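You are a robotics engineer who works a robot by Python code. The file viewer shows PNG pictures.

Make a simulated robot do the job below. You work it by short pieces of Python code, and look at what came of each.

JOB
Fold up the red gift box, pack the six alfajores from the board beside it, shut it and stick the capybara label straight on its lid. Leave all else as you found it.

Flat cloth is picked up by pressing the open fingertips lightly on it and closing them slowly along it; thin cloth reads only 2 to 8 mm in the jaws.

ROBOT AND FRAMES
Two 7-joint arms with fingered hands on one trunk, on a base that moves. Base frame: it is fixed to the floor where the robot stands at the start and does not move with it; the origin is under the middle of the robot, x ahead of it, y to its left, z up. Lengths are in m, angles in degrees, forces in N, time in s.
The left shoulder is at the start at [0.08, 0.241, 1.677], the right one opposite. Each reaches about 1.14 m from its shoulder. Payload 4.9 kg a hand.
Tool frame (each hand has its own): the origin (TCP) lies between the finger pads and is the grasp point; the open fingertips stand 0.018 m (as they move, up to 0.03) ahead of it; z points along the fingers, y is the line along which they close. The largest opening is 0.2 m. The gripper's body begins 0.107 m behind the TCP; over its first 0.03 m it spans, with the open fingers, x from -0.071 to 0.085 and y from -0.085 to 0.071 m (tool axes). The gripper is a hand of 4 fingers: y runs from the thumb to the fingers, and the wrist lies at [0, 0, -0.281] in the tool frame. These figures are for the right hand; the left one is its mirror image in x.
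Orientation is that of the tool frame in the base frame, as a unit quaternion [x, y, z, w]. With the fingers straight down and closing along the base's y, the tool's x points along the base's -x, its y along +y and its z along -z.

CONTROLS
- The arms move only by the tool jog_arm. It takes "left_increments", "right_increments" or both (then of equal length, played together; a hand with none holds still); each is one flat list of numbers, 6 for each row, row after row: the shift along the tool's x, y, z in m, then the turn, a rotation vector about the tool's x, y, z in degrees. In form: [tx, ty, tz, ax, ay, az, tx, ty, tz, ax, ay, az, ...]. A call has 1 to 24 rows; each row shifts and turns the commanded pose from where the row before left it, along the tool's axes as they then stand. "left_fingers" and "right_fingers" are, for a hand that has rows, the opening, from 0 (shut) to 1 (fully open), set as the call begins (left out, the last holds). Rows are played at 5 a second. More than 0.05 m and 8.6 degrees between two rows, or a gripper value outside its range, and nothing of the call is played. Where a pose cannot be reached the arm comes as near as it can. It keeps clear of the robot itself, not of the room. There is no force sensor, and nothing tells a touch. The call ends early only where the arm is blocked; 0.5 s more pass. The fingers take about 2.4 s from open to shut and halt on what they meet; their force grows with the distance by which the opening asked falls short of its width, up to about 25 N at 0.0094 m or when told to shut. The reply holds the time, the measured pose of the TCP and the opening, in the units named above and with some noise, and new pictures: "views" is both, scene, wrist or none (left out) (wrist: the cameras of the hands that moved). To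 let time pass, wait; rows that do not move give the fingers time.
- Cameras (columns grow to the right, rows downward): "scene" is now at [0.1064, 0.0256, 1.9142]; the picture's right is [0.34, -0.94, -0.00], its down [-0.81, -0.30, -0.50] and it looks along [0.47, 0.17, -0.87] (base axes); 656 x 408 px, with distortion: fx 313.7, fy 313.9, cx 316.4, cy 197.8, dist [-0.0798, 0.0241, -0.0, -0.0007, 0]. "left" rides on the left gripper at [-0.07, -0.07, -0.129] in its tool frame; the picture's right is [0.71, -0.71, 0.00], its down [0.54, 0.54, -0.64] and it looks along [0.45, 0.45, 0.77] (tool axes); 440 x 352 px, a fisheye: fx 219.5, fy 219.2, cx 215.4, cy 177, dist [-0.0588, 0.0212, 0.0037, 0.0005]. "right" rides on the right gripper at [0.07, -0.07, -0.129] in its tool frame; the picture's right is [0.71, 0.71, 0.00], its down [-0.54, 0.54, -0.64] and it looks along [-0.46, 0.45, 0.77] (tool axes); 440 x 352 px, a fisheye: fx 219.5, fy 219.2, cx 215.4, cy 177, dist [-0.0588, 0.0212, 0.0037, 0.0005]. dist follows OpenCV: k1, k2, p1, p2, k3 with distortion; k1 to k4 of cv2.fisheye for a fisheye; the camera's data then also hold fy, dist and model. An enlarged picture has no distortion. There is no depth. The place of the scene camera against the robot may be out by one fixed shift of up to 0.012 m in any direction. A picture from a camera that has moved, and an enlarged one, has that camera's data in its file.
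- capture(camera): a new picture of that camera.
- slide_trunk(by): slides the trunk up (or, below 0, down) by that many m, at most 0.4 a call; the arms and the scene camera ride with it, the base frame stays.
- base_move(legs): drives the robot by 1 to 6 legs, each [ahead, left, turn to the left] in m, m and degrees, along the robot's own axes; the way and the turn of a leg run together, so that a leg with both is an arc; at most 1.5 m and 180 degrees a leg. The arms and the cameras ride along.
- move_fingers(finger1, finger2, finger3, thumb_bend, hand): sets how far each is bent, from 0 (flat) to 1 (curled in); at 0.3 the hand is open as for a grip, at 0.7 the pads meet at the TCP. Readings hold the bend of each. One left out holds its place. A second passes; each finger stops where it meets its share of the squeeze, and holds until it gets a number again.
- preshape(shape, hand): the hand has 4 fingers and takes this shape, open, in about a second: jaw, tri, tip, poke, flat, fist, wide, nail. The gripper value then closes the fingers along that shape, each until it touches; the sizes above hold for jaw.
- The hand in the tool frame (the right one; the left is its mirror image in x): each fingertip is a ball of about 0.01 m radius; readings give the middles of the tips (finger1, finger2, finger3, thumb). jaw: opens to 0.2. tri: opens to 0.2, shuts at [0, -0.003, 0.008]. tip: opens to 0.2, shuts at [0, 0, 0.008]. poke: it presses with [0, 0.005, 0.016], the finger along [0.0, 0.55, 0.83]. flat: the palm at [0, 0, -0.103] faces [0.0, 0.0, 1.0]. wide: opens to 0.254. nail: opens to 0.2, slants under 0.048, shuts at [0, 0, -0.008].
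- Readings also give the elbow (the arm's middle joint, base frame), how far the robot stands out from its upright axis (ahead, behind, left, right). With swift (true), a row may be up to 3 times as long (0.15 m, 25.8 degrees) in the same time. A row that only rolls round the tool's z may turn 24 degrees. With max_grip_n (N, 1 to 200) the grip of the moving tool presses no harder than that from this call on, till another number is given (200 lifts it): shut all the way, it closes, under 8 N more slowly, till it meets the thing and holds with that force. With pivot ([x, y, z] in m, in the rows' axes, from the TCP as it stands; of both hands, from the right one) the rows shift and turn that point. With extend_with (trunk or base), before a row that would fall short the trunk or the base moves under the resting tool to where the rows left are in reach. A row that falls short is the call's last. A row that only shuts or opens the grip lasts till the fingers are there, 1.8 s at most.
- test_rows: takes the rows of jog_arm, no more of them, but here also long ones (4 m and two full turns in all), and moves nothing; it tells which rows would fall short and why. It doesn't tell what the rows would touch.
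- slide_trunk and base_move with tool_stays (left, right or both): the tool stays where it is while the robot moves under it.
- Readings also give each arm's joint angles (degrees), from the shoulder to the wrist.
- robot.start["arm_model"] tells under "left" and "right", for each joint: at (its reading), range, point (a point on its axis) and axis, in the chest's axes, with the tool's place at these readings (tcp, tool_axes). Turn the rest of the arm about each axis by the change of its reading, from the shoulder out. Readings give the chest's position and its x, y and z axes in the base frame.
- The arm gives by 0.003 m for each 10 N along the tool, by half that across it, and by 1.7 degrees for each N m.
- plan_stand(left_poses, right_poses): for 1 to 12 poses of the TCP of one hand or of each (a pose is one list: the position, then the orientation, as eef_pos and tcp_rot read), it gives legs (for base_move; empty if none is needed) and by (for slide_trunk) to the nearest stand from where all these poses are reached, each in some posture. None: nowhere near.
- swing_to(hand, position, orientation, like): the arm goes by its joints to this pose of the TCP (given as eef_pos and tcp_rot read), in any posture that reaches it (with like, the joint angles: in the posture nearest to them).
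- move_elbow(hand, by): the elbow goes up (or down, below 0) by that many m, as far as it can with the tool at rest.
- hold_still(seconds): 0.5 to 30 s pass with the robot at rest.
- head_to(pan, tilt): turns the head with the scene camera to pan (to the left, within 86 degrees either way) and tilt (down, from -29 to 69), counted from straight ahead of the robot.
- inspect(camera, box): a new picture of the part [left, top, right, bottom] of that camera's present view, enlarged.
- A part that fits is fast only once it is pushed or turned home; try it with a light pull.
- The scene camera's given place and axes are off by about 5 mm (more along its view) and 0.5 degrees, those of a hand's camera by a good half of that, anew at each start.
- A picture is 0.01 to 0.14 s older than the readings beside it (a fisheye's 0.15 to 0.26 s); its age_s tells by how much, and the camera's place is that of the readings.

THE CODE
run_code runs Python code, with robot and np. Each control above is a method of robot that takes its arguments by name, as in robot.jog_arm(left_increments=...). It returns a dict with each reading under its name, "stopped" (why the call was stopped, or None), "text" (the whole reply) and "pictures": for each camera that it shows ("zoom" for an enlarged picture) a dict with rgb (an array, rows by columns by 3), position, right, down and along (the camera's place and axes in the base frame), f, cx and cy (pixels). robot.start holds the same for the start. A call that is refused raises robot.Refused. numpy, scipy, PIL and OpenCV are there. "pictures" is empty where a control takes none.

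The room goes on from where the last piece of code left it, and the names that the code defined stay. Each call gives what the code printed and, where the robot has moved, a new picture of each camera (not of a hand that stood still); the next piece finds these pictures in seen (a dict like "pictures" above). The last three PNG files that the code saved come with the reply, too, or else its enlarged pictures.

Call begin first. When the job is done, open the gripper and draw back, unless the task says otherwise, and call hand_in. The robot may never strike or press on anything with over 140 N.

Request:
begin()

```text
The code runs in /workdir/runs/start0.
time: 0.0
left_eef_pos: [0.6063, 0.4623, 1.1193]
left_tcp_rot: [0.0, 1.0, 0.0, -0.001]
left_finger_gap: 0.1999
left_shape: jaw
left_bend: [0.3, 0.3, 0.3, 0.3]
left_fingertips: [[-0.1101, -0.0005, 0.0083], [-0.0007, 0.1098, 0.0076], [0.1097, -0.0006, 0.0083], [-0.0003, -0.1095, 0.0081]]
left_joint angles: [18.5, 17.7, 5.5, 97.5, -1.8, -115.0, 65.5]
left_elbow: [0.2448, 0.2996, 1.2638]
right_eef_pos: [0.5253, -0.4855, 0.9908]
right_tcp_rot: [0.0, 1.0, 0.0, -0.001]
right_finger_gap: 0.2
right_shape: jaw
right_bend: [0.3, 0.3, 0.3, 0.3]
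right_fingertips: [[0.1089, 0.0, 0.0079], [-0.0001, 0.1088, 0.0072], [-0.108, -0.0005, 0.0084], [0.0003, -0.1101, 0.0084]]
right_joint angles: [30.8, 6.5, -1.9, 94.2, 0.3, -100.5, -118.8]
right_elbow: [0.1607, -0.2873, 1.238]
trunk travel left (down, up): [-0.695, 0.145]
robot x, y, heading: [0.0006, -0.0016, 0.3]
stands out: [0.726, 0.3, 0.582, 0.607]
chest position: [0.006, 0.0008, 1.6777]
chest axes: [[1.0, 0.0, -0.0034], [0.0, 1.0, 0.0], [0.0034, 0.0, 1.0]]
head pan, tilt: [20.1, 59.9]
at 0 s; pictures: scene, right, left
```

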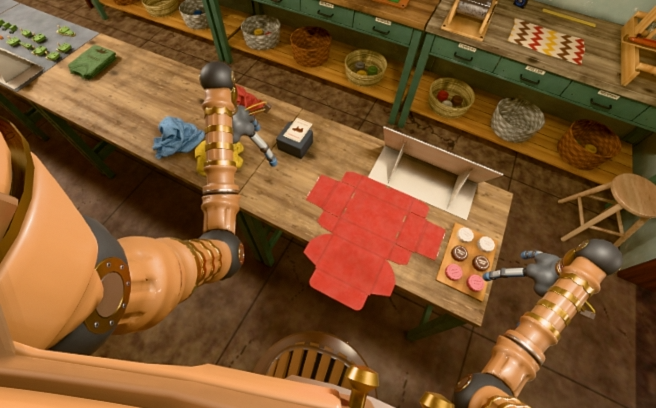

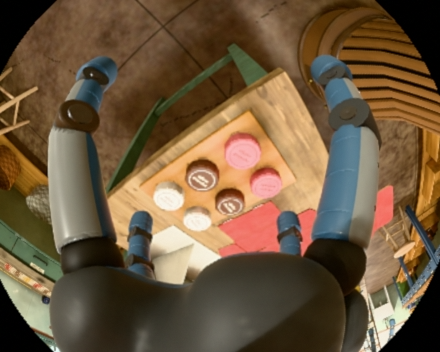

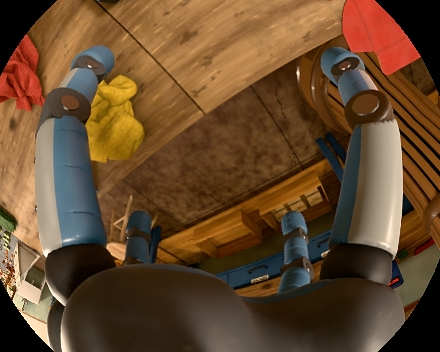

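```python
import cv2, json
from PIL import Image
print(robot.start.keys())
print(robot.start['arm_model'])
r1=robot.inspect(camera='scene',box=[280,110,520,330])
r2=robot.inspect(camera='scene',box=[255,105,335,170])
r3=robot.inspect(camera='scene',box=[355,115,515,235])
for k,v in r1['pictures']['zoom'].items():
    print(k, v if k!='rgb' else v.shape)
print(r1['text'])
for k,v in robot.start['pictures']['scene'].items():
    print(k, v if k!='rgb' else v.shape)
```

```text
dict_keys(['stopped', 'text', 'time', 'left_eef_pos', 'left_tcp_rot', 'left_finger_gap', 'left_shape', 'left_bend', 'left_fingertips', 'left_joint angles', 'left_elbow', 'right_eef_pos', 'right_tcp_rot', 'right_finger_gap', 'right_shape', 'right_bend', 'right_fingertips', 'right_joint angles', 'right_elbow', 'trunk travel left (down, up)', 'robot x, y, heading', 'stands out', 'chest position', 'chest axes', 'head pan, tilt', 'pictures', 'arm_model'])
{'left': {'at': [18.49, 17.68, 5.54, 97.54, -1.8, -115.02, 65.47], 'range': [[-107.0, 107.0], [-66.0, 124.0], [-147.0, 147.0], [2.0, 147.0], [-164.0, 164.0], [-115.0, 115.0], [-172.0, 172.0]], 'point': [[0.0739, 0.241, 0.1107], [0.0743, 0.241, 0.0004], [0.1134, 0.2539, -0.1273], [0.2405, 0.3003, -0.4126], [0.3658, 0.3561, -0.3935], [0.5965, 0.4617, -0.2735], [0.5969, 0.4617, -0.3435]], 'axis': [[-0.0034, 0.0, 1.0], [0.3171, -0.9484, 0.0011], [-0.2913, -0.0963, 0.9518], [0.4028, -0.9148, 0.0307], [-0.8219, -0.3763, -0.4276], [0.4152, -0.9097, 0.0024], [-0.0057, 0.0, 1.0]], 'slides': [False, False, False, False, False, False, False], 'tcp': [0.5981, 0.4617, -0.5542], 'tool_axes': [[-1.0, -0.0001, -0.0057], [-0.0001, 1.0, 0.0], [0.0057, 0.0, -1.0]]}, 'right': {'at': [30.82, 6.49, -1.93, 94.16, 0.28, -100.53, -118.85], 'range': [[-107.0, 107.0], [-66.0, 124.0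], [-147.0, 147.0], [2.0, 147.0], [-164.0, 164.0], [-115.0, 115.0], [-172.0, 172.0]], 'point': [[0.0739, -0.2409, 0.1107], [0.0743, -0.2409, 0.0004], [0.0878, -0.2487, -0.1329], [0.1552, -0.2867, -0.439], [0.2756, -0.3532, -0.4549], [0.517, -0.4864, -0.4022], [0.5174, -0.4864, -0.4722]], 'axis': [[0.0034, 0.0, -1.0], [-0.5124, -0.8588, -0.0017], [0.1004, -0.0579, -0.9933], [-0.4834, -0.8754, 0.0022], [0.8601, -0.4744, 0.1877], [-0.4826, -0.8759, -0.0027], [0.0057, -0.0001, -1.0]], 'slides': [False, False, False, False, False, False, False], 'tcp': [0.5186, -0.4864, -0.6829], 'tool_axes': [[-1.0, 0.0001, -0.0057], [0.0001, 1.0, -0.0001], [0.0057, -0.0001, -1.0]]}}
position [0.1064 0.0256 1.9142]
right [ 0.3438 -0.939  -0.0012]
down [-0.8145 -0.2976 -0.498 ]
along [ 0.4673  0.1722 -0.8672]
f 563.6
cx 169.9
cy 163.6
age_s 0.014
rgb (412, 656, 3)
1.80 times; it has an f, cx and cy of its own
position [0.1064 0.0256 1.9142]
right [ 0.3438 -0.939  -0.0012]
down [-0.8145 -0.2976 -0.498 ]
along [ 0.4673  0.1722 -0.8672]
f 313.7
cx 316.4
cy 197.8
fy 313.9
dist [-0.0798  0.0241 -0.     -0.0007  0.    ]
model radial
age_s 0.014
rgb (408, 656, 3)
at 0 s; pictures: 002_zoom.png, 003_zoom.png, 004_zoom.png
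```

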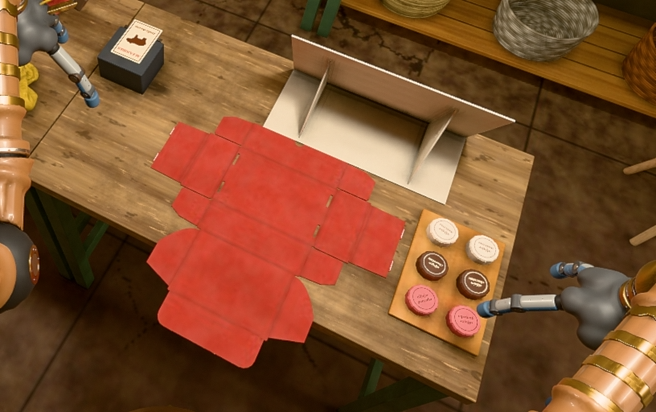

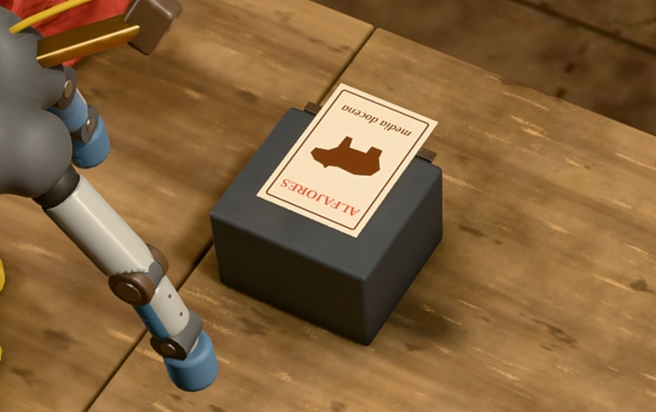

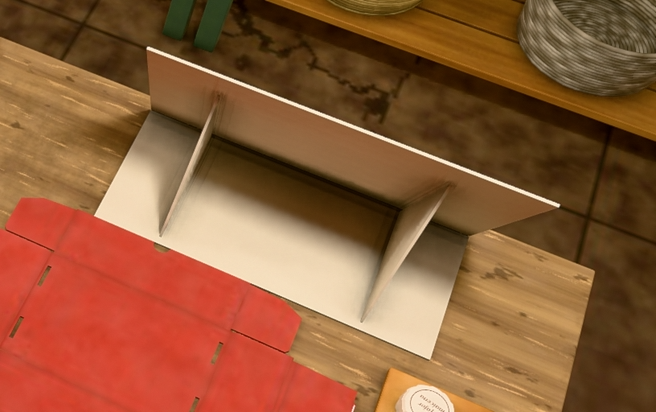

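```python
r1=robot.inspect(camera='scene',box=[298,160,388,230])
r2=robot.inspect(camera='scene',box=[375,190,465,275])
r3=robot.inspect(camera='scene',box=[295,225,410,320])
```

```text
at 0 s; pictures: 005_zoom.png, 006_zoom.png, 007_zoom.png
```

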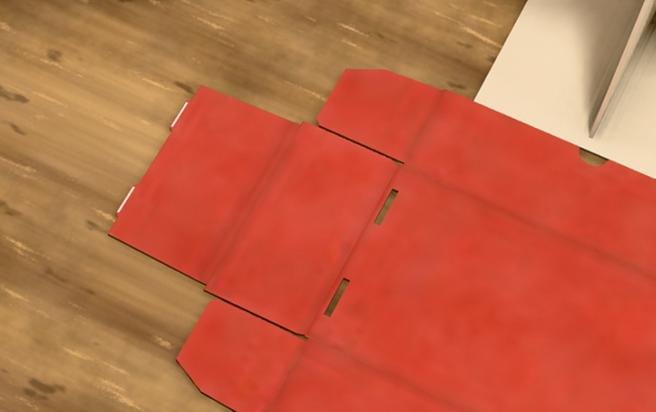

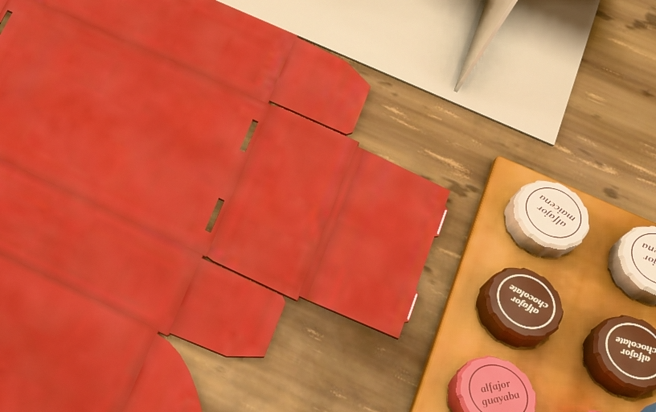

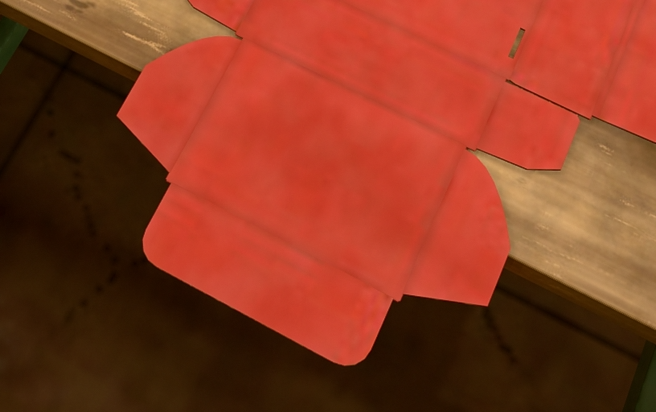

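```python
from scipy.spatial.transform import Rotation as Rot
np.set_printoptions(precision=4,suppress=True,linewidth=160)
def ray(p,u,v):
    f=p['f']; fy=p.get('fy',f)
    K=np.array([[f,0,p['cx']],[0,fy,p['cy']],[0,0,1.]])
    if 'dist' in p and p['dist'] is not None:
        pt=np.array([[[u,v]]],float)
        if p.get('model')=='radial':
            xy=cv2.undistortPoints(pt,K,np.array(p['dist'],float))[0,0]
        else:
            xy=cv2.fisheye.undistortPoints(pt,K,np.array(p['dist'],float).reshape(4,1))[0,0]
    else:
        xy=[(u-p['cx'])/f,(v-p['cy'])/fy]
    d=np.array(p['right'])*xy[0]+np.array(p['down'])*xy[1]+np.array(p['along'])
    return np.array(p['position'],float),d/np.linalg.norm(d)
def hit(p,u,v,z):
    o,d=ray(p,u,v); return o+d*(z-o[2])/d[2]
def hitp(p,u,v,p0,n):
    o,d=ray(p,u,v); n=np.array(n,float); return o+d*((np.array(p0)-o)@n)/(d@n)
def proj(p,X):
    X=np.atleast_2d(np.array(X,float))-np.array(p['position'])
    C=np.stack([X@np.array(p['right']),X@np.array(p['down']),X@np.array(p['along'])],1)
    f=p['f']; fy=p.get('fy',f)
    K=np.array([[f,0,p['cx']],[0,fy,p['cy']],[0,0,1.]])
    if 'dist' in p and p['dist'] is not None:
        if p.get('model')=='radial':
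            return cv2.projectPoints(C.reshape(-1,1,3),np.zeros(3),np.zeros(3),K,np.array(p['dist'],float))[0].reshape(-1,2)
        return cv2.fisheye.projectPoints(C.reshape(-1,1,3),np.zeros(3),np.zeros(3),K,np.array(p['dist'],float).reshape(4,1))[0].reshape(-1,2)
    return np.stack([C[:,0]/C[:,2]*f+p['cx'],C[:,1]/C[:,2]*fy+p['cy']],1)
def tri(obs):
    A=np.zeros((3,3));b=np.zeros(3);rs=[]
    for p,u,v in obs:
        o,d=ray(p,u,v);M=np.eye(3)-np.outer(d,d);A+=M;b+=M@o;rs.append((o,M))
    X=np.linalg.solve(A,b)
    return X,[round(float(np.linalg.norm(M@(X-o))),4) for o,M in rs]
def save(img,name,scale=1):
    im=Image.fromarray(np.ascontiguousarray(img).astype(np.uint8))
    if scale!=1: im=im.resize((int(im.width*scale),int(im.height*scale)),Image.LANCZOS)
    im.save(name)
Z0={'a':r1['pictures']['zoom'],'b':r2['pictures']['zoom'],'c':r3['pictures']['zoom']}
S0=robot.start['pictures']
for k,v in S0['right'].items():
    print(k, v if k!='rgb' else v.shape)
save(S0['right']['rgb'],'r0.png',2.5)
r=robot.head_to(pan=0,tilt=62)
print(r['text'])
```

```text
position [ 0.4564 -0.5551  1.1188]
right [-0.707   0.7072 -0.0002]
down [0.5417 0.5417 0.6427]
along [ 0.4547  0.4543 -0.7661]
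f 219.5
cx 215.4
cy 177.0
fy 219.2
dist [-0.0588  0.0212  0.0037  0.0005]
model fisheye
age_s 0.207
rgb (352, 440, 3)
time: 1.2
left_eef_pos: [0.6064, 0.4621, 1.1194]
left_tcp_rot: [0.0, 1.0, 0.0, -0.001]
left_finger_gap: 0.1999
left_shape: jaw
left_bend: [0.3, 0.3, 0.3, 0.3]
left_fingertips: [[-0.1101, -0.0005, 0.0083], [-0.0007, 0.1098, 0.0076], [0.1097, -0.0006, 0.0083], [-0.0003, -0.1095, 0.0081]]
left_joint angles: [18.5, 17.7, 5.5, 97.5, -1.8, -115.1, 65.5]
left_elbow: [0.2448, 0.2996, 1.2638]
right_eef_pos: [0.5255, -0.4859, 0.9911]
right_tcp_rot: [0.0, 1.0, 0.0, -0.001]
right_finger_gap: 0.2
right_shape: jaw
right_bend: [0.3, 0.3, 0.3, 0.3]
right_fingertips: [[0.1089, 0.0, 0.0079], [-0.0001, 0.1088, 0.0072], [-0.108, -0.0005, 0.0084], [0.0003, -0.1101, 0.0084]]
right_joint angles: [30.8, 6.6, -1.9, 94.1, 0.3, -100.6, -118.9]
right_elbow: [0.1622, -0.2866, 1.237]
trunk travel left (down, up): [-0.695, 0.145]
robot x, y, heading: [0.0006, -0.0016, 0.3]
stands out: [0.726, 0.3, 0.582, 0.608]
chest position: [0.006, 0.0008, 1.6777]
chest axes: [[1.0, 0.0, -0.0034], [0.0, 1.0, 0.0], [0.0034, 0.0, 1.0]]
head pan, tilt: [0.1, 62.0]
at 1 s; pictures: scene, r0.png
```

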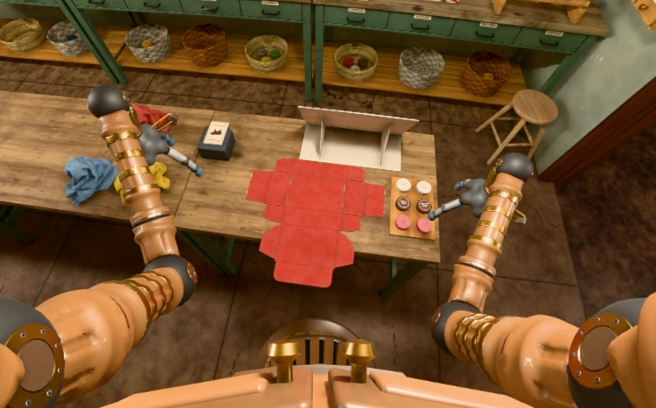

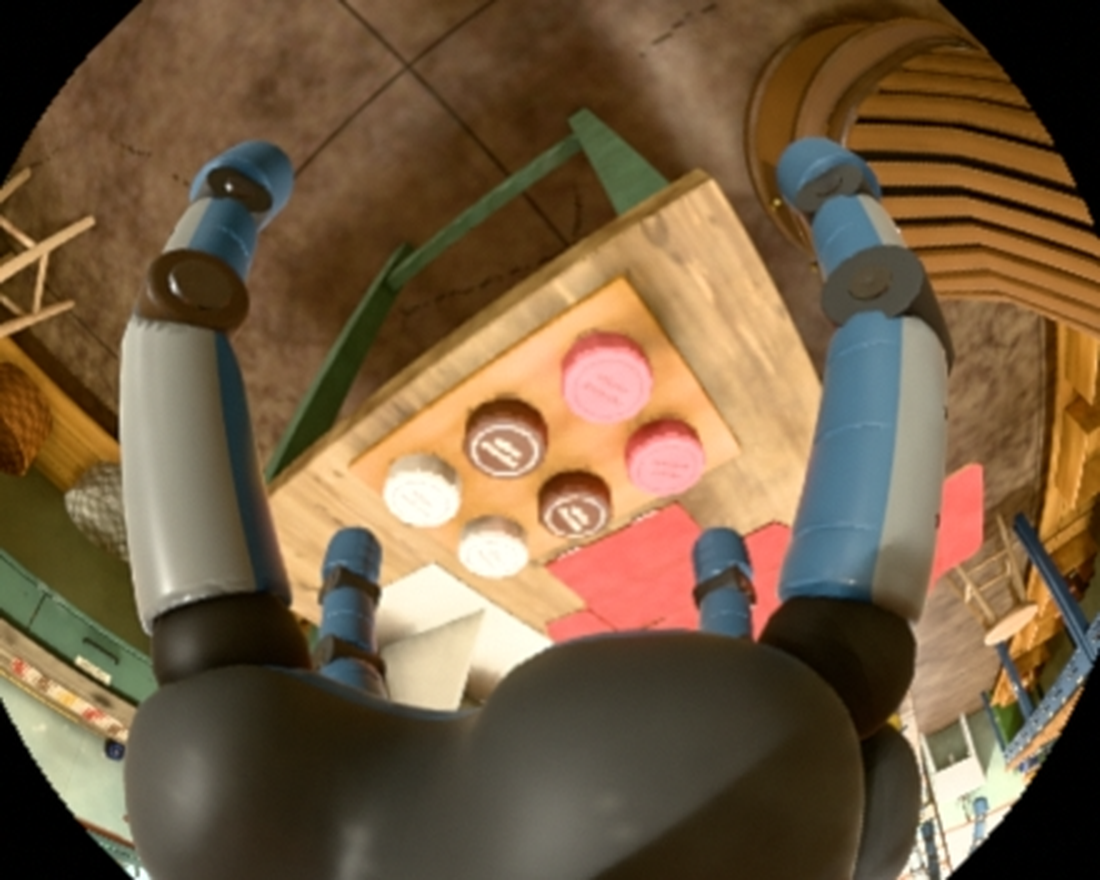

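```python
a=robot.inspect(camera='scene',box=[365,165,455,270])['pictures']['zoom']
b=robot.inspect(camera='right',box=[125,55,325,255])['pictures']['zoom']
c=robot.inspect(camera='scene',box=[235,145,395,295])['pictures']['zoom']
for p in (a,b,c): print(p['rgb'].shape,p['position'],p['f'],p['cx'],p['cy'])
```

```text
(412, 656, 3) [0.1081 0.0002 1.9116] 1207.7 -38.0 128.2
(440, 440, 3) [ 0.4567 -0.5554  1.1192] 380.9 194.3 276.9
(412, 656, 3) [0.1081 0.0002 1.9116] 851.9 331.6 144.4
at 1 s; pictures: 010_zoom.png, 011_zoom.png, 012_zoom.png
```

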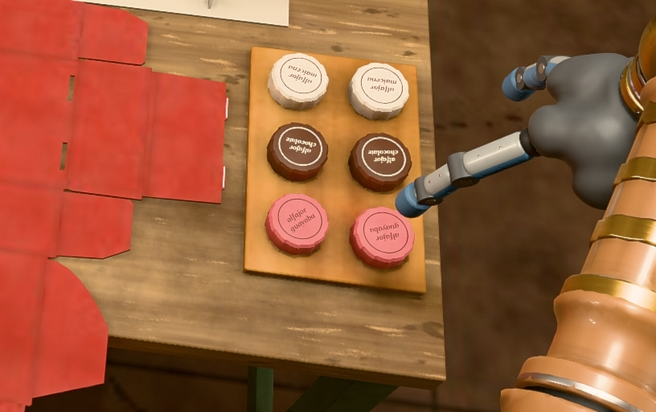

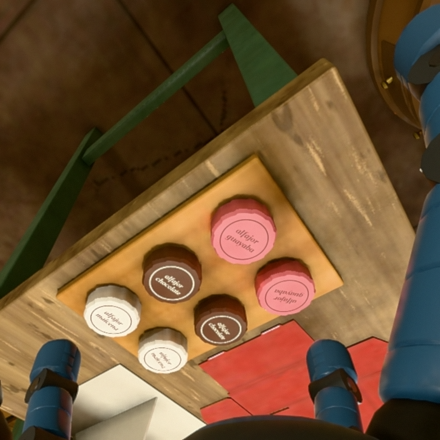

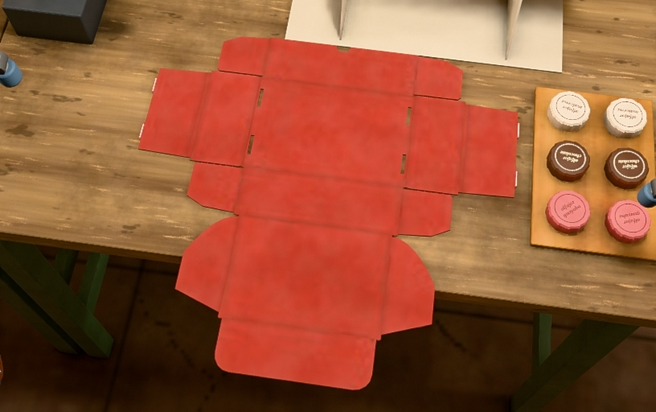

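```python
pairs={'table corner':((446,380),(334,66)),
'board near right':((424,291),(257,155)),
'board near left':((245,269),(343,285)),
'board far right':((416,67),(57,294)),
'pink R':((384,233),(244,237)),
'pink L':((297,219),(287,293)),
'choc R':((382,158),(173,281)),
'choc L':((299,147),(221,327)),
'white R':((381,87),(111,317)),
'white L':((300,76),(161,356)),
'flap near corner':((221,203),(294,320)),
'flap far corner':((227,82),(200,366)),
}
for k,(p,q) in pairs.items():
    print(k,*tri([(a,*p),(b,*q)]))
```

```text
table corner [ 0.4261 -0.445   0.8169] [0.0023, 0.0023]
board near right [ 0.5061 -0.4364  0.8283] [0.0004, 0.0004]
board near left [ 0.5291 -0.2692  0.8284] [0.0008, 0.0008]
board far right [ 0.7483 -0.4684  0.8301] [0.0034, 0.0034]
pink R [ 0.5548 -0.3987  0.8528] [0.0006, 0.0006]
pink L [ 0.5692 -0.3187  0.8503] [0.0015, 0.0015]
choc R [ 0.6325 -0.4085  0.8542] [0.0014, 0.0014]
choc L [ 0.6452 -0.3296  0.852 ] [0.0018, 0.0018]
white R [ 0.7122 -0.4199  0.8536] [0.002, 0.002]
white L [ 0.7263 -0.3409  0.8506] [0.0023, 0.0023]
flap near corner [ 0.5993 -0.2545  0.8216] [0.0009, 0.0009]
flap far corner [ 0.7328 -0.2723  0.8251] [0.0031, 0.0031]
at 1 s; pictures: none, as the robot has not moved
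```

```python
def ortho(p,z,x0,x1,y0,y1,res=0.0007,name=None,grid=0.05):
    xs=np.arange(x1,x0,-res); ys=np.arange(y1,y0,-res)
    X,Y=np.meshgrid(xs,ys,indexing='ij')
    P=np.stack([X.ravel(),Y.ravel(),np.full(X.size,z)],1)
    uv=proj(p,P).reshape(X.shape+(2,)).astype(np.float32)
    im=cv2.remap(np.ascontiguousarray(p['rgb']),uv[...,0],uv[...,1],cv2.INTER_CUBIC)
    if grid:
        for gx in np.arange(np.ceil(x0/grid)*grid,x1,grid):
            r=int(round((x1-gx)/res)); cv2.line(im,(0,r),(14,r),(0,255,255),1); cv2.putText(im,'%.2f'%gx,(16,r+4),0,0.4,(0,255,255),1)
            for gy in np.arange(np.ceil(y0/grid)*grid,y1,grid):
                cc=int(round((y1-gy)/res)); cv2.circle(im,(cc,r),1,(0,255,255),-1)
        for gy in np.arange(np.ceil(y0/grid)*grid,y1,grid):
            cc=int(round((y1-gy)/res)); cv2.putText(im,'%.2f'%gy,(cc-16,12),0,0.4,(0,255,255),1)
    if name: save(im,name)
    return im
c2=robot.inspect(camera='scene',box=[230,95,440,295])['pictures']['zoom']
ortho(c,0.823,0.3,0.9,-0.35,0.35,name='o1.png')
ortho(c2,0.823,0.6,1.15,-0.45,0.3,name='o2.png');
```

```text
at 1 s; pictures: o1.png, o2.png
```

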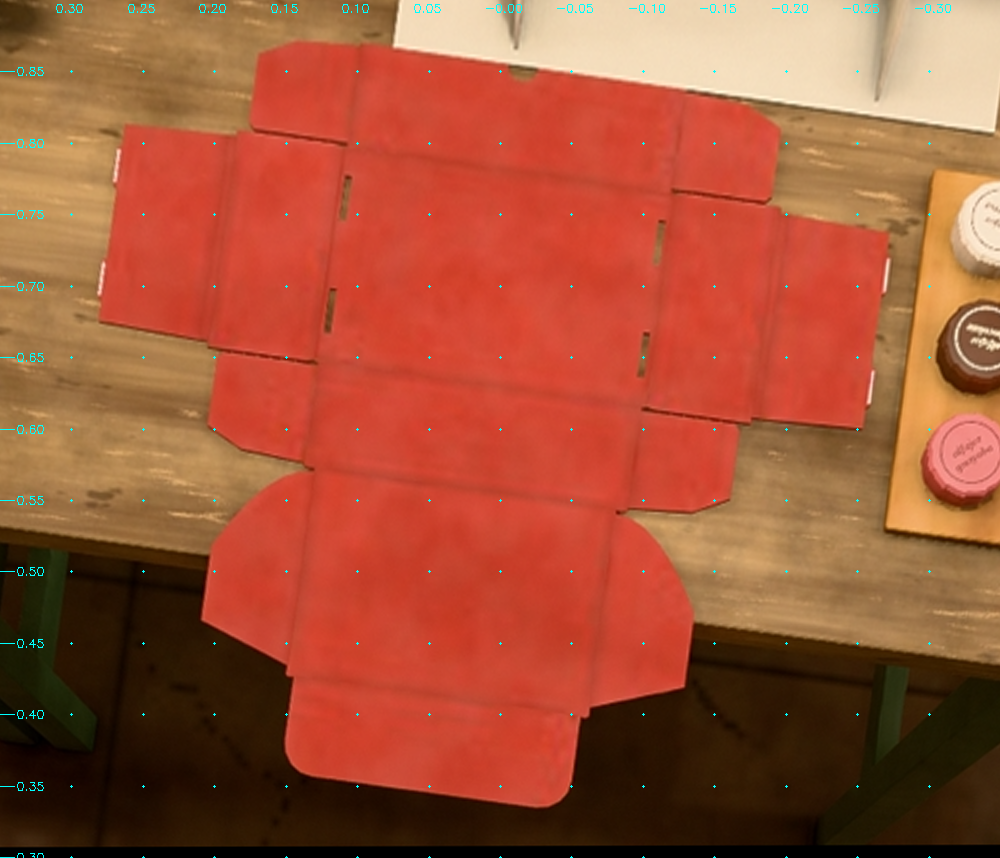

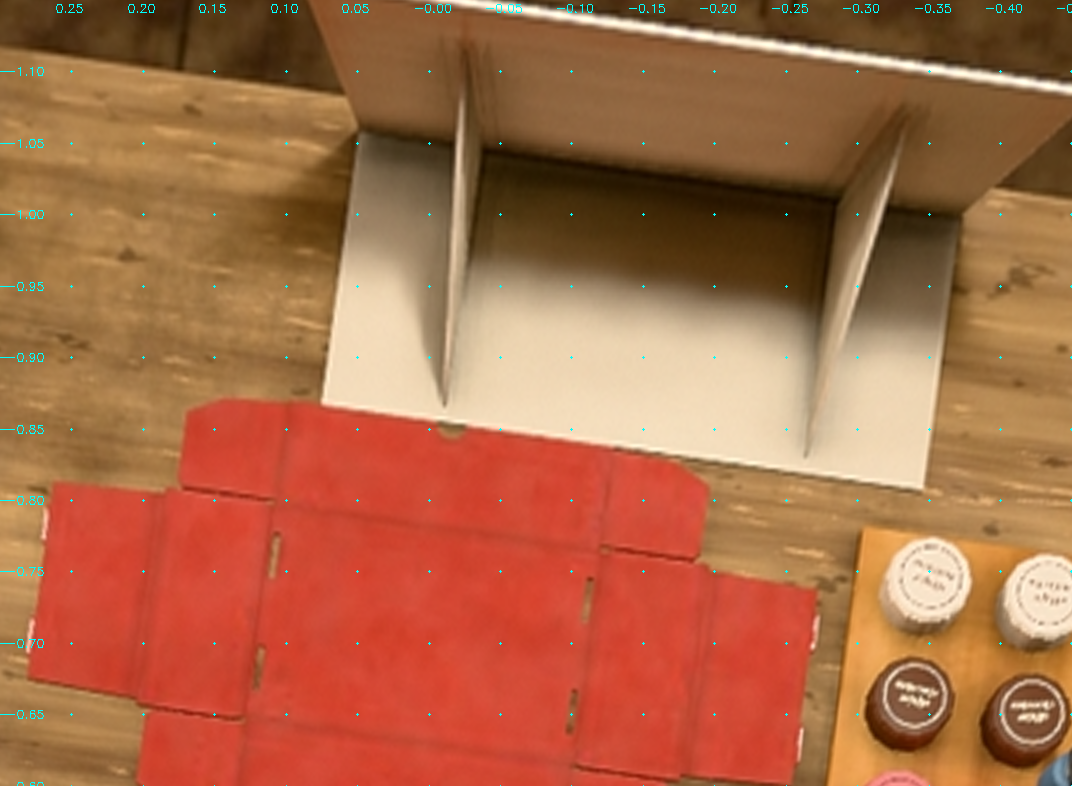

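```python
import datetime
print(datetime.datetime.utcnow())
ST={'r':robot.start}
def upd(r):
    ST['r']=r
    if r.get('stopped'): print('STOPPED:',r['stopped'])
    return r
def pose(h,r=None):
    r=r or ST['r']
    return np.array(r[h+'_eef_pos'],float),Rot.from_quat(r[h+'_tcp_rot'])
def tips(h,r=None):
    r=r or ST['r']; p,R=pose(h,r)
    return p+R.apply(np.array(r[h+'_fingertips']))
def show(h=None):
    r=ST['r']
    for hh in ([h] if h else ['left','right']):
        p,R=pose(hh); M=R.as_matrix()
        print(hh,'p',p,'z',M[:,2].round(3),'y',M[:,1].round(3),'gap',r[hh+'_finger_gap'],'bend',r[hh+'_bend'],'q',r[hh+'_joint angles'])
for sh in ['nail','poke','flat','fist','wide','tip','jaw']:
    r=upd(robot.preshape(shape=sh,hand='left'))
    print(sh,r['left_bend'],r['left_finger_gap'],np.array(r['left_fingertips']).round(3).tolist())
for b_ in [0,0.1,0.2,0.3,0.4,0.5,0.6,0.7,0.8,0.9,1.0]:
    r=upd(robot.move_fingers(finger2=b_,hand='left'))
    print(b_,r['left_bend'],r['left_fingertips'][1])
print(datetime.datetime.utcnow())
```

```text
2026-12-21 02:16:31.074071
nail [0.0, 0.3, 0.0, 0.3] 0.1999 [[-0.145, -0.001, -0.012], [-0.001, 0.11, 0.008], [0.145, 0.0, -0.012], [-0.0, -0.11, 0.008]]
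poke [0.75, 0.74, 0.75, 0.82] 0.0 [[-0.033, 0.0, -0.037], [0.0, 0.033, -0.035], [0.033, 0.0, -0.037], [-0.0, 0.003, 0.007]]
flat [0.57, 0.56, 0.57, 0.8] 0.1954 [[-0.033, 0.005, 0.018], [0.001, 0.035, 0.019], [0.033, 0.002, 0.018], [0.0, 0.028, -0.01]]
fist [0.95, 0.81, 0.9, 1.0] 0.0 [[0.017, 0.008, -0.048], [-0.001, -0.008, -0.015], [-0.016, -0.006, -0.036], [0.0, 0.016, -0.064]]
wide [0.27, 0.28, 0.25, 0.11] 0.23 [[-0.114, 0.006, 0.006], [-0.004, 0.114, 0.005], [0.118, -0.002, 0.003], [0.0, -0.128, -0.007]]
tip [0.0, 0.3, 0.0, 0.3] 0.1994 [[-0.146, 0.001, -0.013], [-0.0, 0.11, 0.008], [0.146, -0.0, -0.013], [0.0, -0.11, 0.008]]
jaw [0.29, 0.3, 0.29, 0.3] 0.1994 [[-0.111, 0.0, 0.007], [-0.0, 0.11, 0.008], [0.111, -0.0, 0.008], [0.0, -0.11, 0.008]]
0 [0.3, 0.0, 0.3, 0.3] [-0.0002, 0.1402, -0.0101]
0.1 [0.3, 0.09, 0.3, 0.3] [0.0001, 0.1392, -0.0101]
0.2 [0.3, 0.2, 0.3, 0.3] [0.0, 0.1251, 0.0]
0.3 [0.3, 0.3, 0.3, 0.29] [0.0005, 0.1103, 0.0078]
0.4 [0.3, 0.37, 0.3, 0.31] [-0.0005, 0.0916, 0.0088]
0.5 [0.3, 0.5, 0.3, 0.32] [0.0004, 0.0608, 0.0085]
0.6 [0.3, 0.59, 0.3, 0.32] [0.0003, 0.0352, 0.0083]
0.7 [0.3, 0.67, 0.3, 0.33] [-0.0004, 0.017, 0.0086]
0.8 [0.3, 0.8, 0.3, 0.33] [-0.0002, -0.01, -0.0106]
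0.9 [0.3, 0.89, 0.3, 0.31] [-0.0007, -0.0214, -0.0322]
1.0 [0.3, 0.99, 0.3, 0.02] [0.0001, -0.0264, -0.0552]
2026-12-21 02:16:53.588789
at 21 s; pictures: scene, left
```

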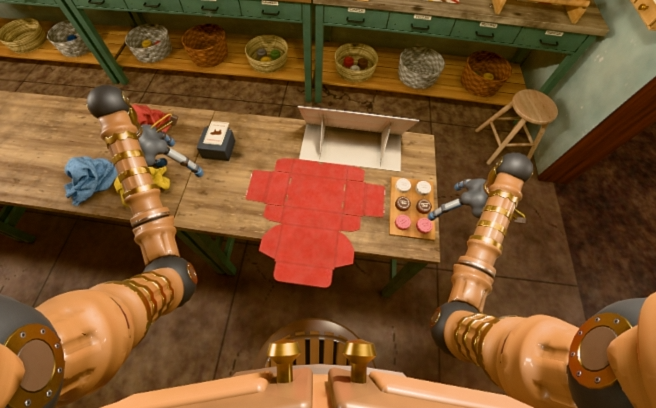

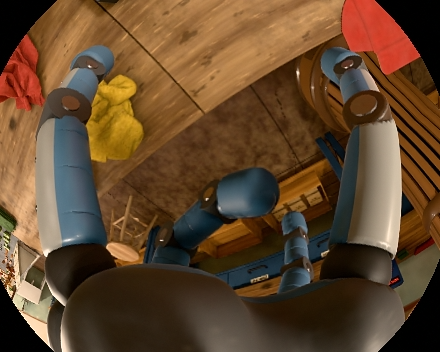

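```python
TH=np.radians(-7.9); RT=Rot.from_euler('z',TH)   # table frame -> base frame
def T2B(p): return RT.apply(p)
def B2T(p): return RT.inv().apply(p)
def camT(p):
    q=dict(p)
    for k in ('position','right','down','along'): q[k]=B2T(np.array(p[k],float))
    return q
def pose(h,r=None):
    r=r or ST['r']
    return B2T(np.array(r[h+'_eef_pos'],float)),RT.inv()*Rot.from_quat(r[h+'_tcp_rot'])
def zoom(cam,box): return camT(robot.inspect(camera=cam,box=[int(round(x)) for x in box])['pictures']['zoom'])
def cap(cam): return camT(robot.capture(camera=cam)['pictures'][cam])
def Rzy(z,y):
    z=np.array(z,float); z/=np.linalg.norm(z); y=np.array(y,float); y=y-z*(y@z); y/=np.linalg.norm(y)
    return Rot.from_matrix(np.stack([np.cross(y,z),y,z],1))
def Rdown(yaw):  # fingers down; tool y (thumb->finger2) points at angle yaw in the table frame
    return Rzy([0,0,-1],[np.cos(np.radians(yaw)),np.sin(np.radians(yaw)),0])
CMD={}
def sync(h=None):
    for hh in ([h] if h else ['left','right']): CMD[hh]=pose(hh)
def interp(a,b,n):
    (p0,R0),(p1,R1)=a,b; rv=(R0.inv()*R1).as_rotvec()
    return [(p0+(np.array(p1)-p0)*i/n,R0*Rot.from_rotvec(rv*i/n)) for i in range(1,n+1)]
def nsteps(a,b,dl,da):
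    return max(1,int(np.ceil(np.linalg.norm(np.array(b[0])-a[0])/dl-1e-6)),int(np.ceil(np.degrees((a[1].inv()*b[1]).magnitude())/da-1e-6)))
def rows_of(start,seq):
    out=[];p,R=start
    for q,Q in seq:
        out+=list(R.inv().apply(np.array(q)-p))+list(np.degrees((R.inv()*Q).as_rotvec())); p,R=np.array(q),Q
    return [float(x) for x in out]
def play(left=None,right=None,dl=0.03,da=7,lf=None,rf=None,grip=None,quiet=False):
    """left/right: lists of (p,R) waypoints (same count if both)"""
    W={h:w for h,w in (('left',left),('right',right)) if w is not None}
    seq={h:[] for h in W}; cur={h:CMD[h] for h in W}
    for i in range(len(list(W.values())[0])):
        tg={h:(np.array(W[h][i][0],float),W[h][i][1] if W[h][i][1] is not None else cur[h][1]) for h in W}
        n=max(nsteps(cur[h],tg[h],dl,da) for h in W)
        for h in W: seq[h]+=interp(cur[h],tg[h],n); cur[h]=tg[h]
    N=len(list(seq.values())[0])
    for s in range(0,N,24):
        kw={}
        for h in W: kw[h+'_increments']=rows_of(CMD[h],seq[h][s:s+24])
        if s==0:
            if lf is not None: kw['left_fingers']=lf
            if rf is not None: kw['right_fingers']=rf
            if grip is not None: kw['max_grip_n']=grip
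        r=upd(robot.jog_arm(**kw))
        for h in W: CMD[h]=seq[h][s:s+24][-1]
        bad=bool(r.get('stopped'))
        for h in W:
            p,R=pose(h); e=p-CMD[h][0]; ea=np.degrees((R.inv()*CMD[h][1]).magnitude())
            if np.linalg.norm(e)>0.008 or ea>3: bad=True
            if bad or (not quiet and s+24>=N): print(h,'at',p,'err',e,'%.1f deg'%ea)
        if bad:
            print(r['text'].split('time:')[0]); 
            for h in W: sync(h)
            raise RuntimeError('move fell short')
    return r
def go(h,p,R=None,f=None,**kw):
    return play(**{h:[(p,R)],h[0]+'f':f},**kw)
def rel(h,d,**kw): return go(h,CMD[h][0]+np.array(d,float),**kw)
def test(h,wps):
    cur=CMD[h]; seq=[]
    for p,R in wps:
        tg=(np.array(p,float),R if R is not None else cur[1]); seq.append(tg); cur=tg
    r=robot.test_rows(**{h+'_increments':rows_of(CMD[h],seq)})
    print(r['text'])
def fing(h,f1=None,f2=None,f3=None,th=None,wait=0):
    kw={k:float(v) for k,v in (('finger1',f1),('finger2',f2),('finger3',f3),('thumb_bend',th)) if v is not None}
    r=upd(robot.move_fingers(hand=h,**kw))
    if wait: r=upd(robot.hold_still(seconds=wait))
    return r
def shape(h,s,wait=1.5):
    upd(robot.preshape(shape=s,hand=h))
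    if wait: upd(robot.hold_still(seconds=wait))
def swing(h,p,R,like=None):
    kw=dict(hand=h,position=[float(x) for x in T2B(p)],orientation=[float(x) for x in (RT*R).as_quat()])
    if like is not None: kw['like']=[float(x) for x in like]
    upd(robot.swing_to(**kw)); sync(h); show(h)
shape('left','jaw')
sync()
rel('right',[0,0,0.08])
tgt=T2B([0.04,0.04,0])
r=upd(robot.base_move(legs=[[float(tgt[0]),float(tgt[1]),-8.2]]))
print(r['text']); sync(); show()
```

```text
right at [ 0.5875 -0.4103  1.0716] err [ 0.0003 -0.0012  0.0005] 0.0 deg
time: 26.7
left_eef_pos: [0.7133, 0.4028, 1.1178]
left_tcp_rot: [0.071, 0.997, 0.0, -0.003]
left_finger_gap: 0.1989
left_shape: jaw
left_bend: [0.3, 0.3, 0.3, 0.3]
left_fingertips: [[-0.1104, -0.0001, 0.0082], [-0.0006, 0.1094, 0.008], [0.1093, -0.0002, 0.0076], [0.0008, -0.11, 0.0082]]
left_joint angles: [18.5, 17.7, 5.5, 97.7, -1.8, -115.2, 65.5]
left_elbow: [0.3331, 0.2933, 1.2622]
right_eef_pos: [0.5019, -0.5231, 1.0725]
right_tcp_rot: [0.071, 0.997, -0.001, -0.003]
right_finger_gap: 0.2
right_shape: jaw
right_bend: [0.3, 0.3, 0.3, 0.3]
right_fingertips: [[0.1089, 0.0, 0.0079], [-0.0001, 0.1088, 0.0072], [-0.108, -0.0005, 0.0084], [0.0003, -0.1101, 0.0084]]
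right_joint angles: [30.6, 8.3, -1.8, 103.3, 0.3, -111.6, -118.8]
right_elbow: [0.1749, -0.2807, 1.2407]
trunk travel left (down, up): [-0.695, 0.145]
robot x, y, heading: [0.0464, 0.0317, -8.2]
stands out: [0.728, 0.3, 0.583, 0.606]
chest position: [0.0555, 0.032, 1.6762]
chest axes: [[0.9899, -0.1419, -0.0055], [0.1419, 0.9899, -0.0007], [0.0056, -0.0001, 1.0]]
head pan, tilt: [0.1, 62.0]
left p [0.6512 0.497  1.1178] z [-0.006 -0.    -1.   ] y [ 0.004  1.    -0.   ] gap 0.1989 bend [0.3, 0.3, 0.3, 0.3] q [18.5, 17.7, 5.5, 97.7, -1.8, -115.2, 65.5]
right p [ 0.569  -0.4492  1.0725] z [-0.006 -0.002 -1.   ] y [ 0.004  1.    -0.002] gap 0.2 bend [0.3, 0.3, 0.3, 0.3] q [30.6, 8.3, -1.8, 103.3, 0.3, -111.6, -118.8]
at 27 s; pictures: scene, right, left
```

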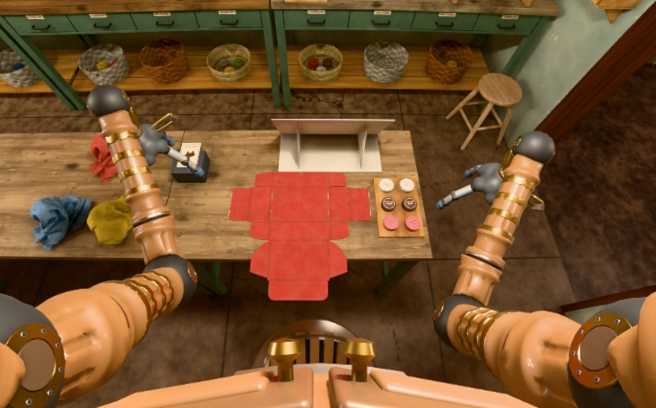

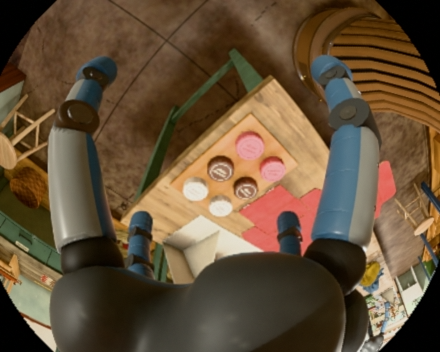

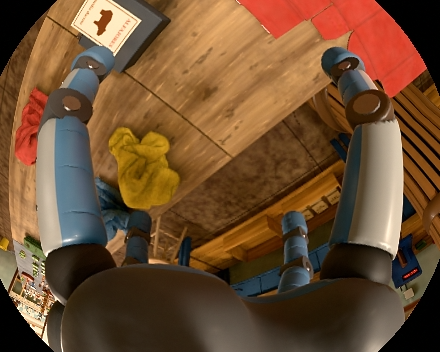

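```python
play(left=[([0.70,0.42,1.03],Rdown(0)),([0.68,0.36,1.0],Rdown(-90))],right=[([0.68,-0.36,1.05],Rdown(90)),([0.76,-0.30,1.03],Rdown(90))])
show()
L=cap('left');Rr=cap('right');S=zoom('scene',[215,105,435,305])
save(L['rgb'],'l.png',2);save(Rr['rgb'],'r.png',2)
ortho(S,0.823,0.3,1.1,-0.45,0.55,res=0.001,name='o1.png');
```

```text
left at [0.679  0.3588 1.0019] err [-0.001  -0.0012  0.0019] 0.3 deg
right at [ 0.7583 -0.3008  1.0311] err [-0.0017 -0.0008  0.0011] 0.3 deg
left p [0.679  0.3588 1.0019] z [ 0.002  0.004 -1.   ] y [-0.    -1.    -0.004] gap 0.1989 bend [0.3, 0.3, 0.3, 0.3] q [27.4, 13.9, -23.3, 87.6, 5.5, -100.0, -93.4]
right p [ 0.7583 -0.3008  1.0311] z [ 0.002 -0.002 -1.   ] y [-0.004  1.    -0.002] gap 0.2 bend [0.3, 0.3, 0.3, 0.3] q [14.2, 24.7, -8.5, 74.9, 3.5, -99.0, -96.3]
at 33 s; pictures: scene, right, left, l.png, r.png, o1.png
```

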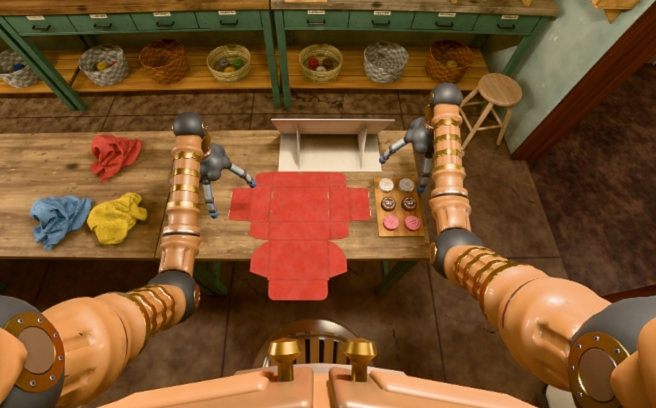

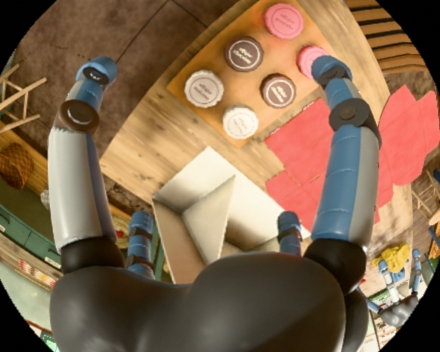

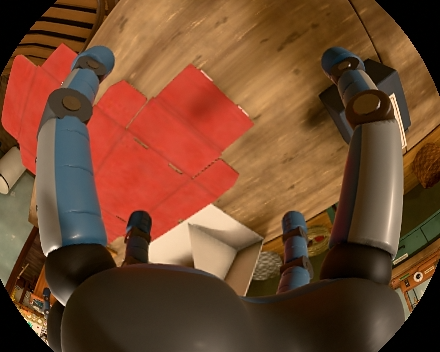

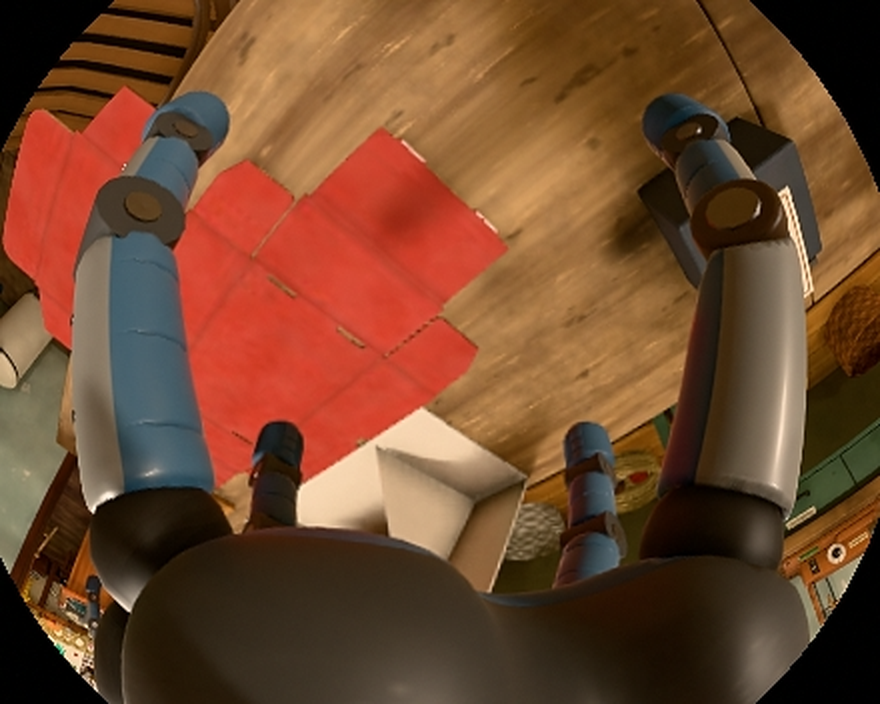

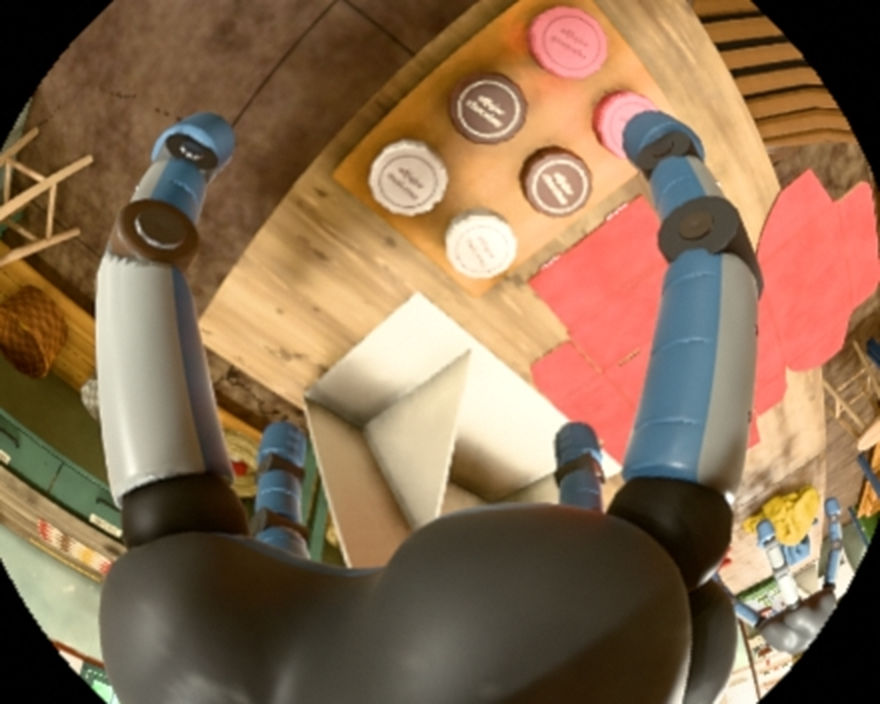

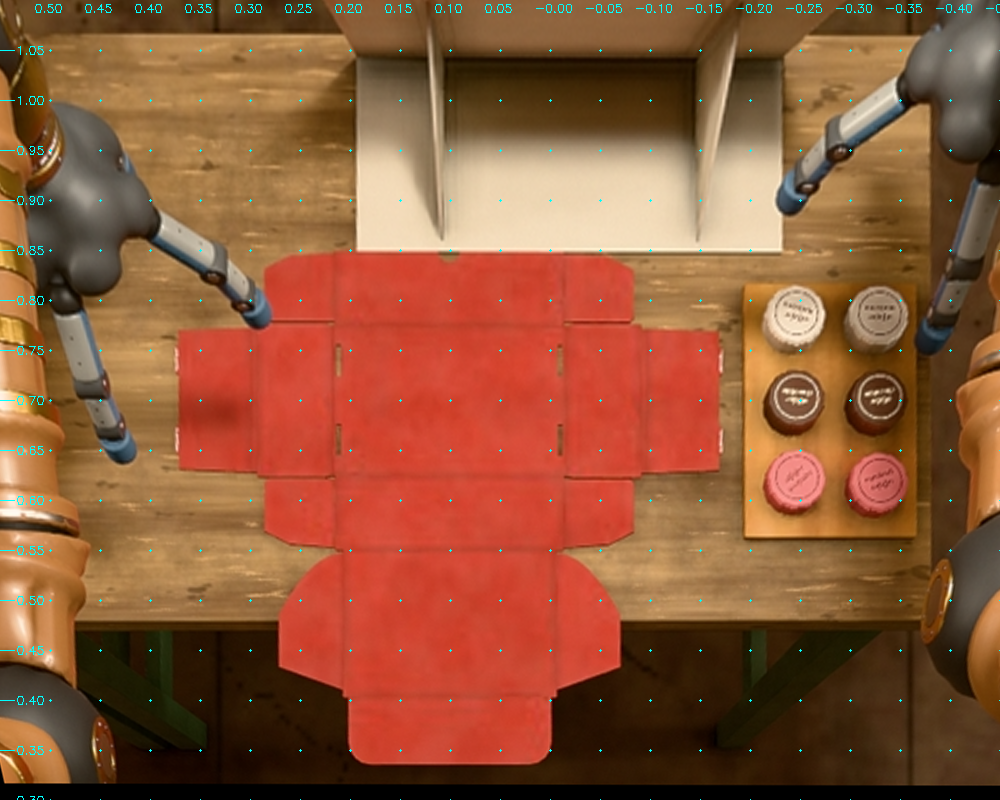

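```python
z1=zoom('left',[175,50,275,150]); z2=zoom('left',[170,190,280,300]); z3=zoom('right',[140,135,290,285])
save(z1['rgb'],'a.png',2);save(z2['rgb'],'b.png',2);save(z3['rgb'],'c.png',2)
```

```text
at 33 s; pictures: a.png, b.png, c.png
```

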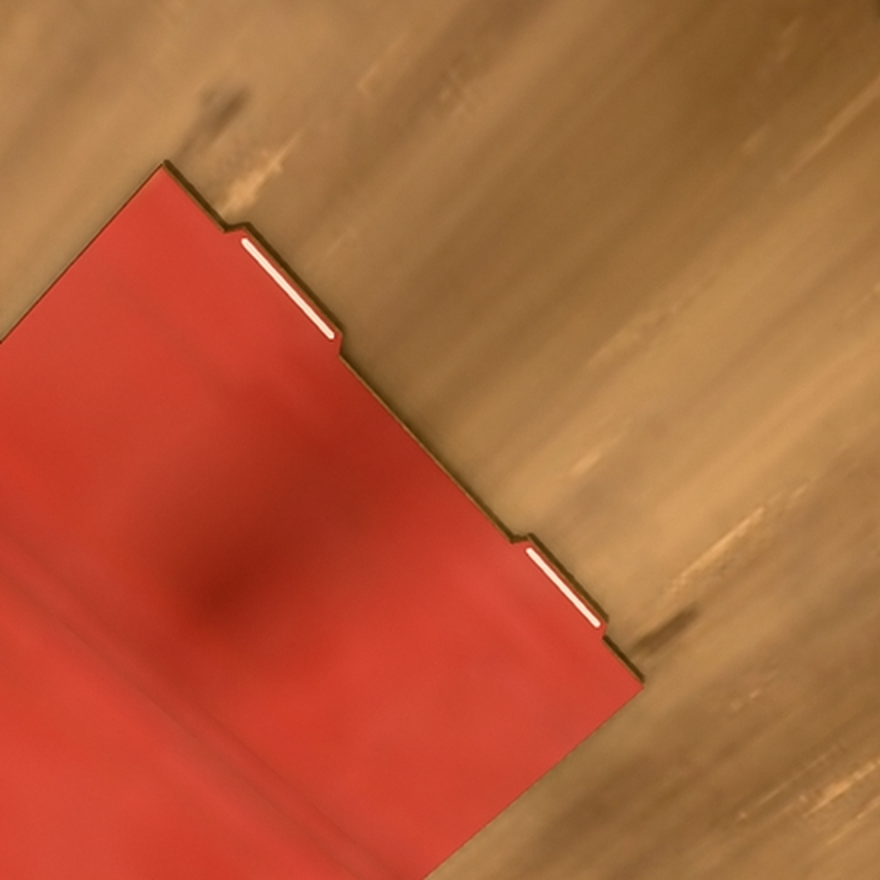

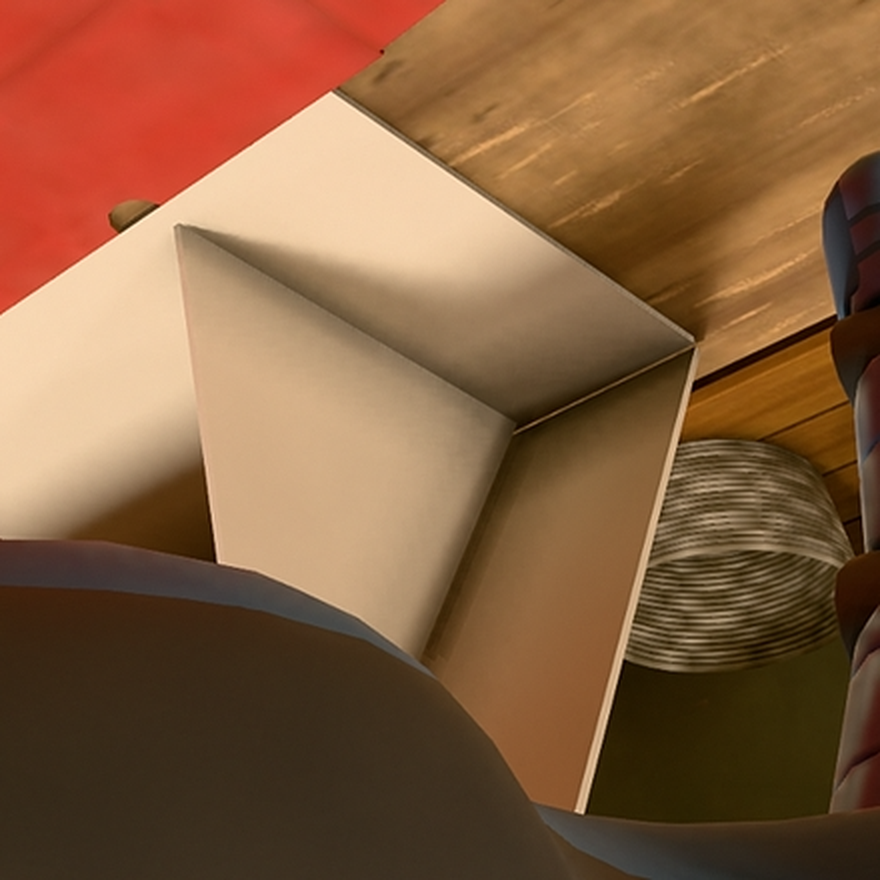

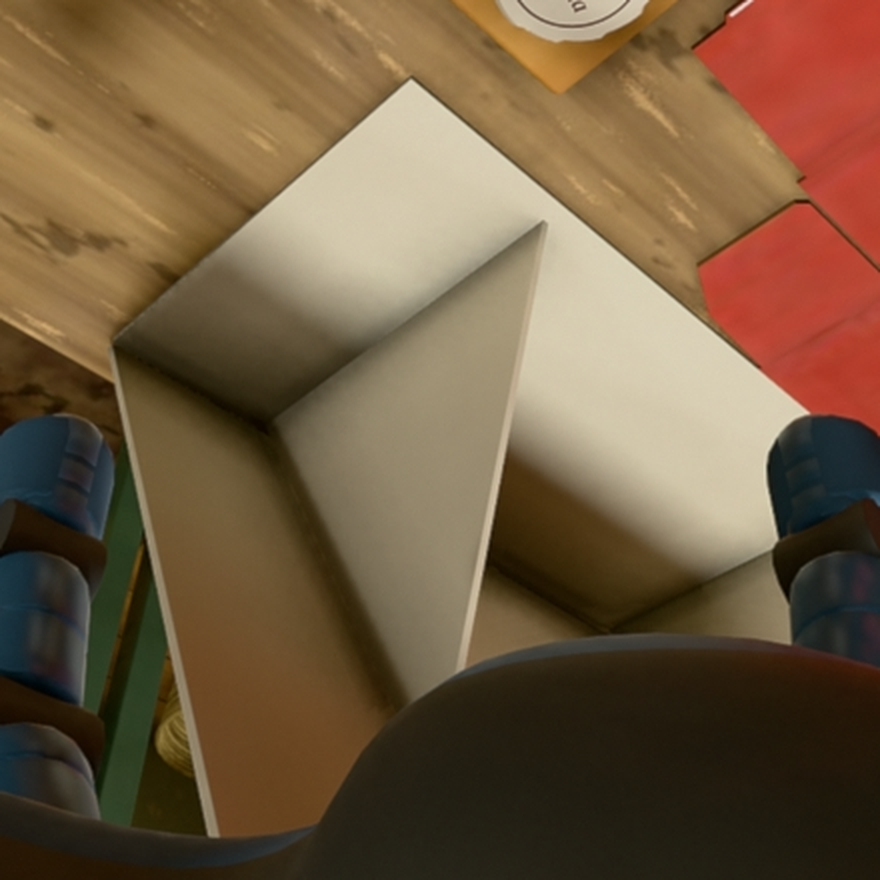

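```python
Rv=Rzy([0,-1,0],[0.81,0,0.58])
wp=[([0.62,0.33,1.12],Rdown(0)),([0.58,0.05,1.30],Rv)]
test('left',wp)
```

```text
every row is in reach
left fingertips at the last pose, as now bent (base frame): [[0.515, -0.03, 1.391], [0.666, -0.051, 1.365], [0.642, -0.047, 1.212], [0.49, -0.027, 1.237]]
at 33 s; pictures: scene
```

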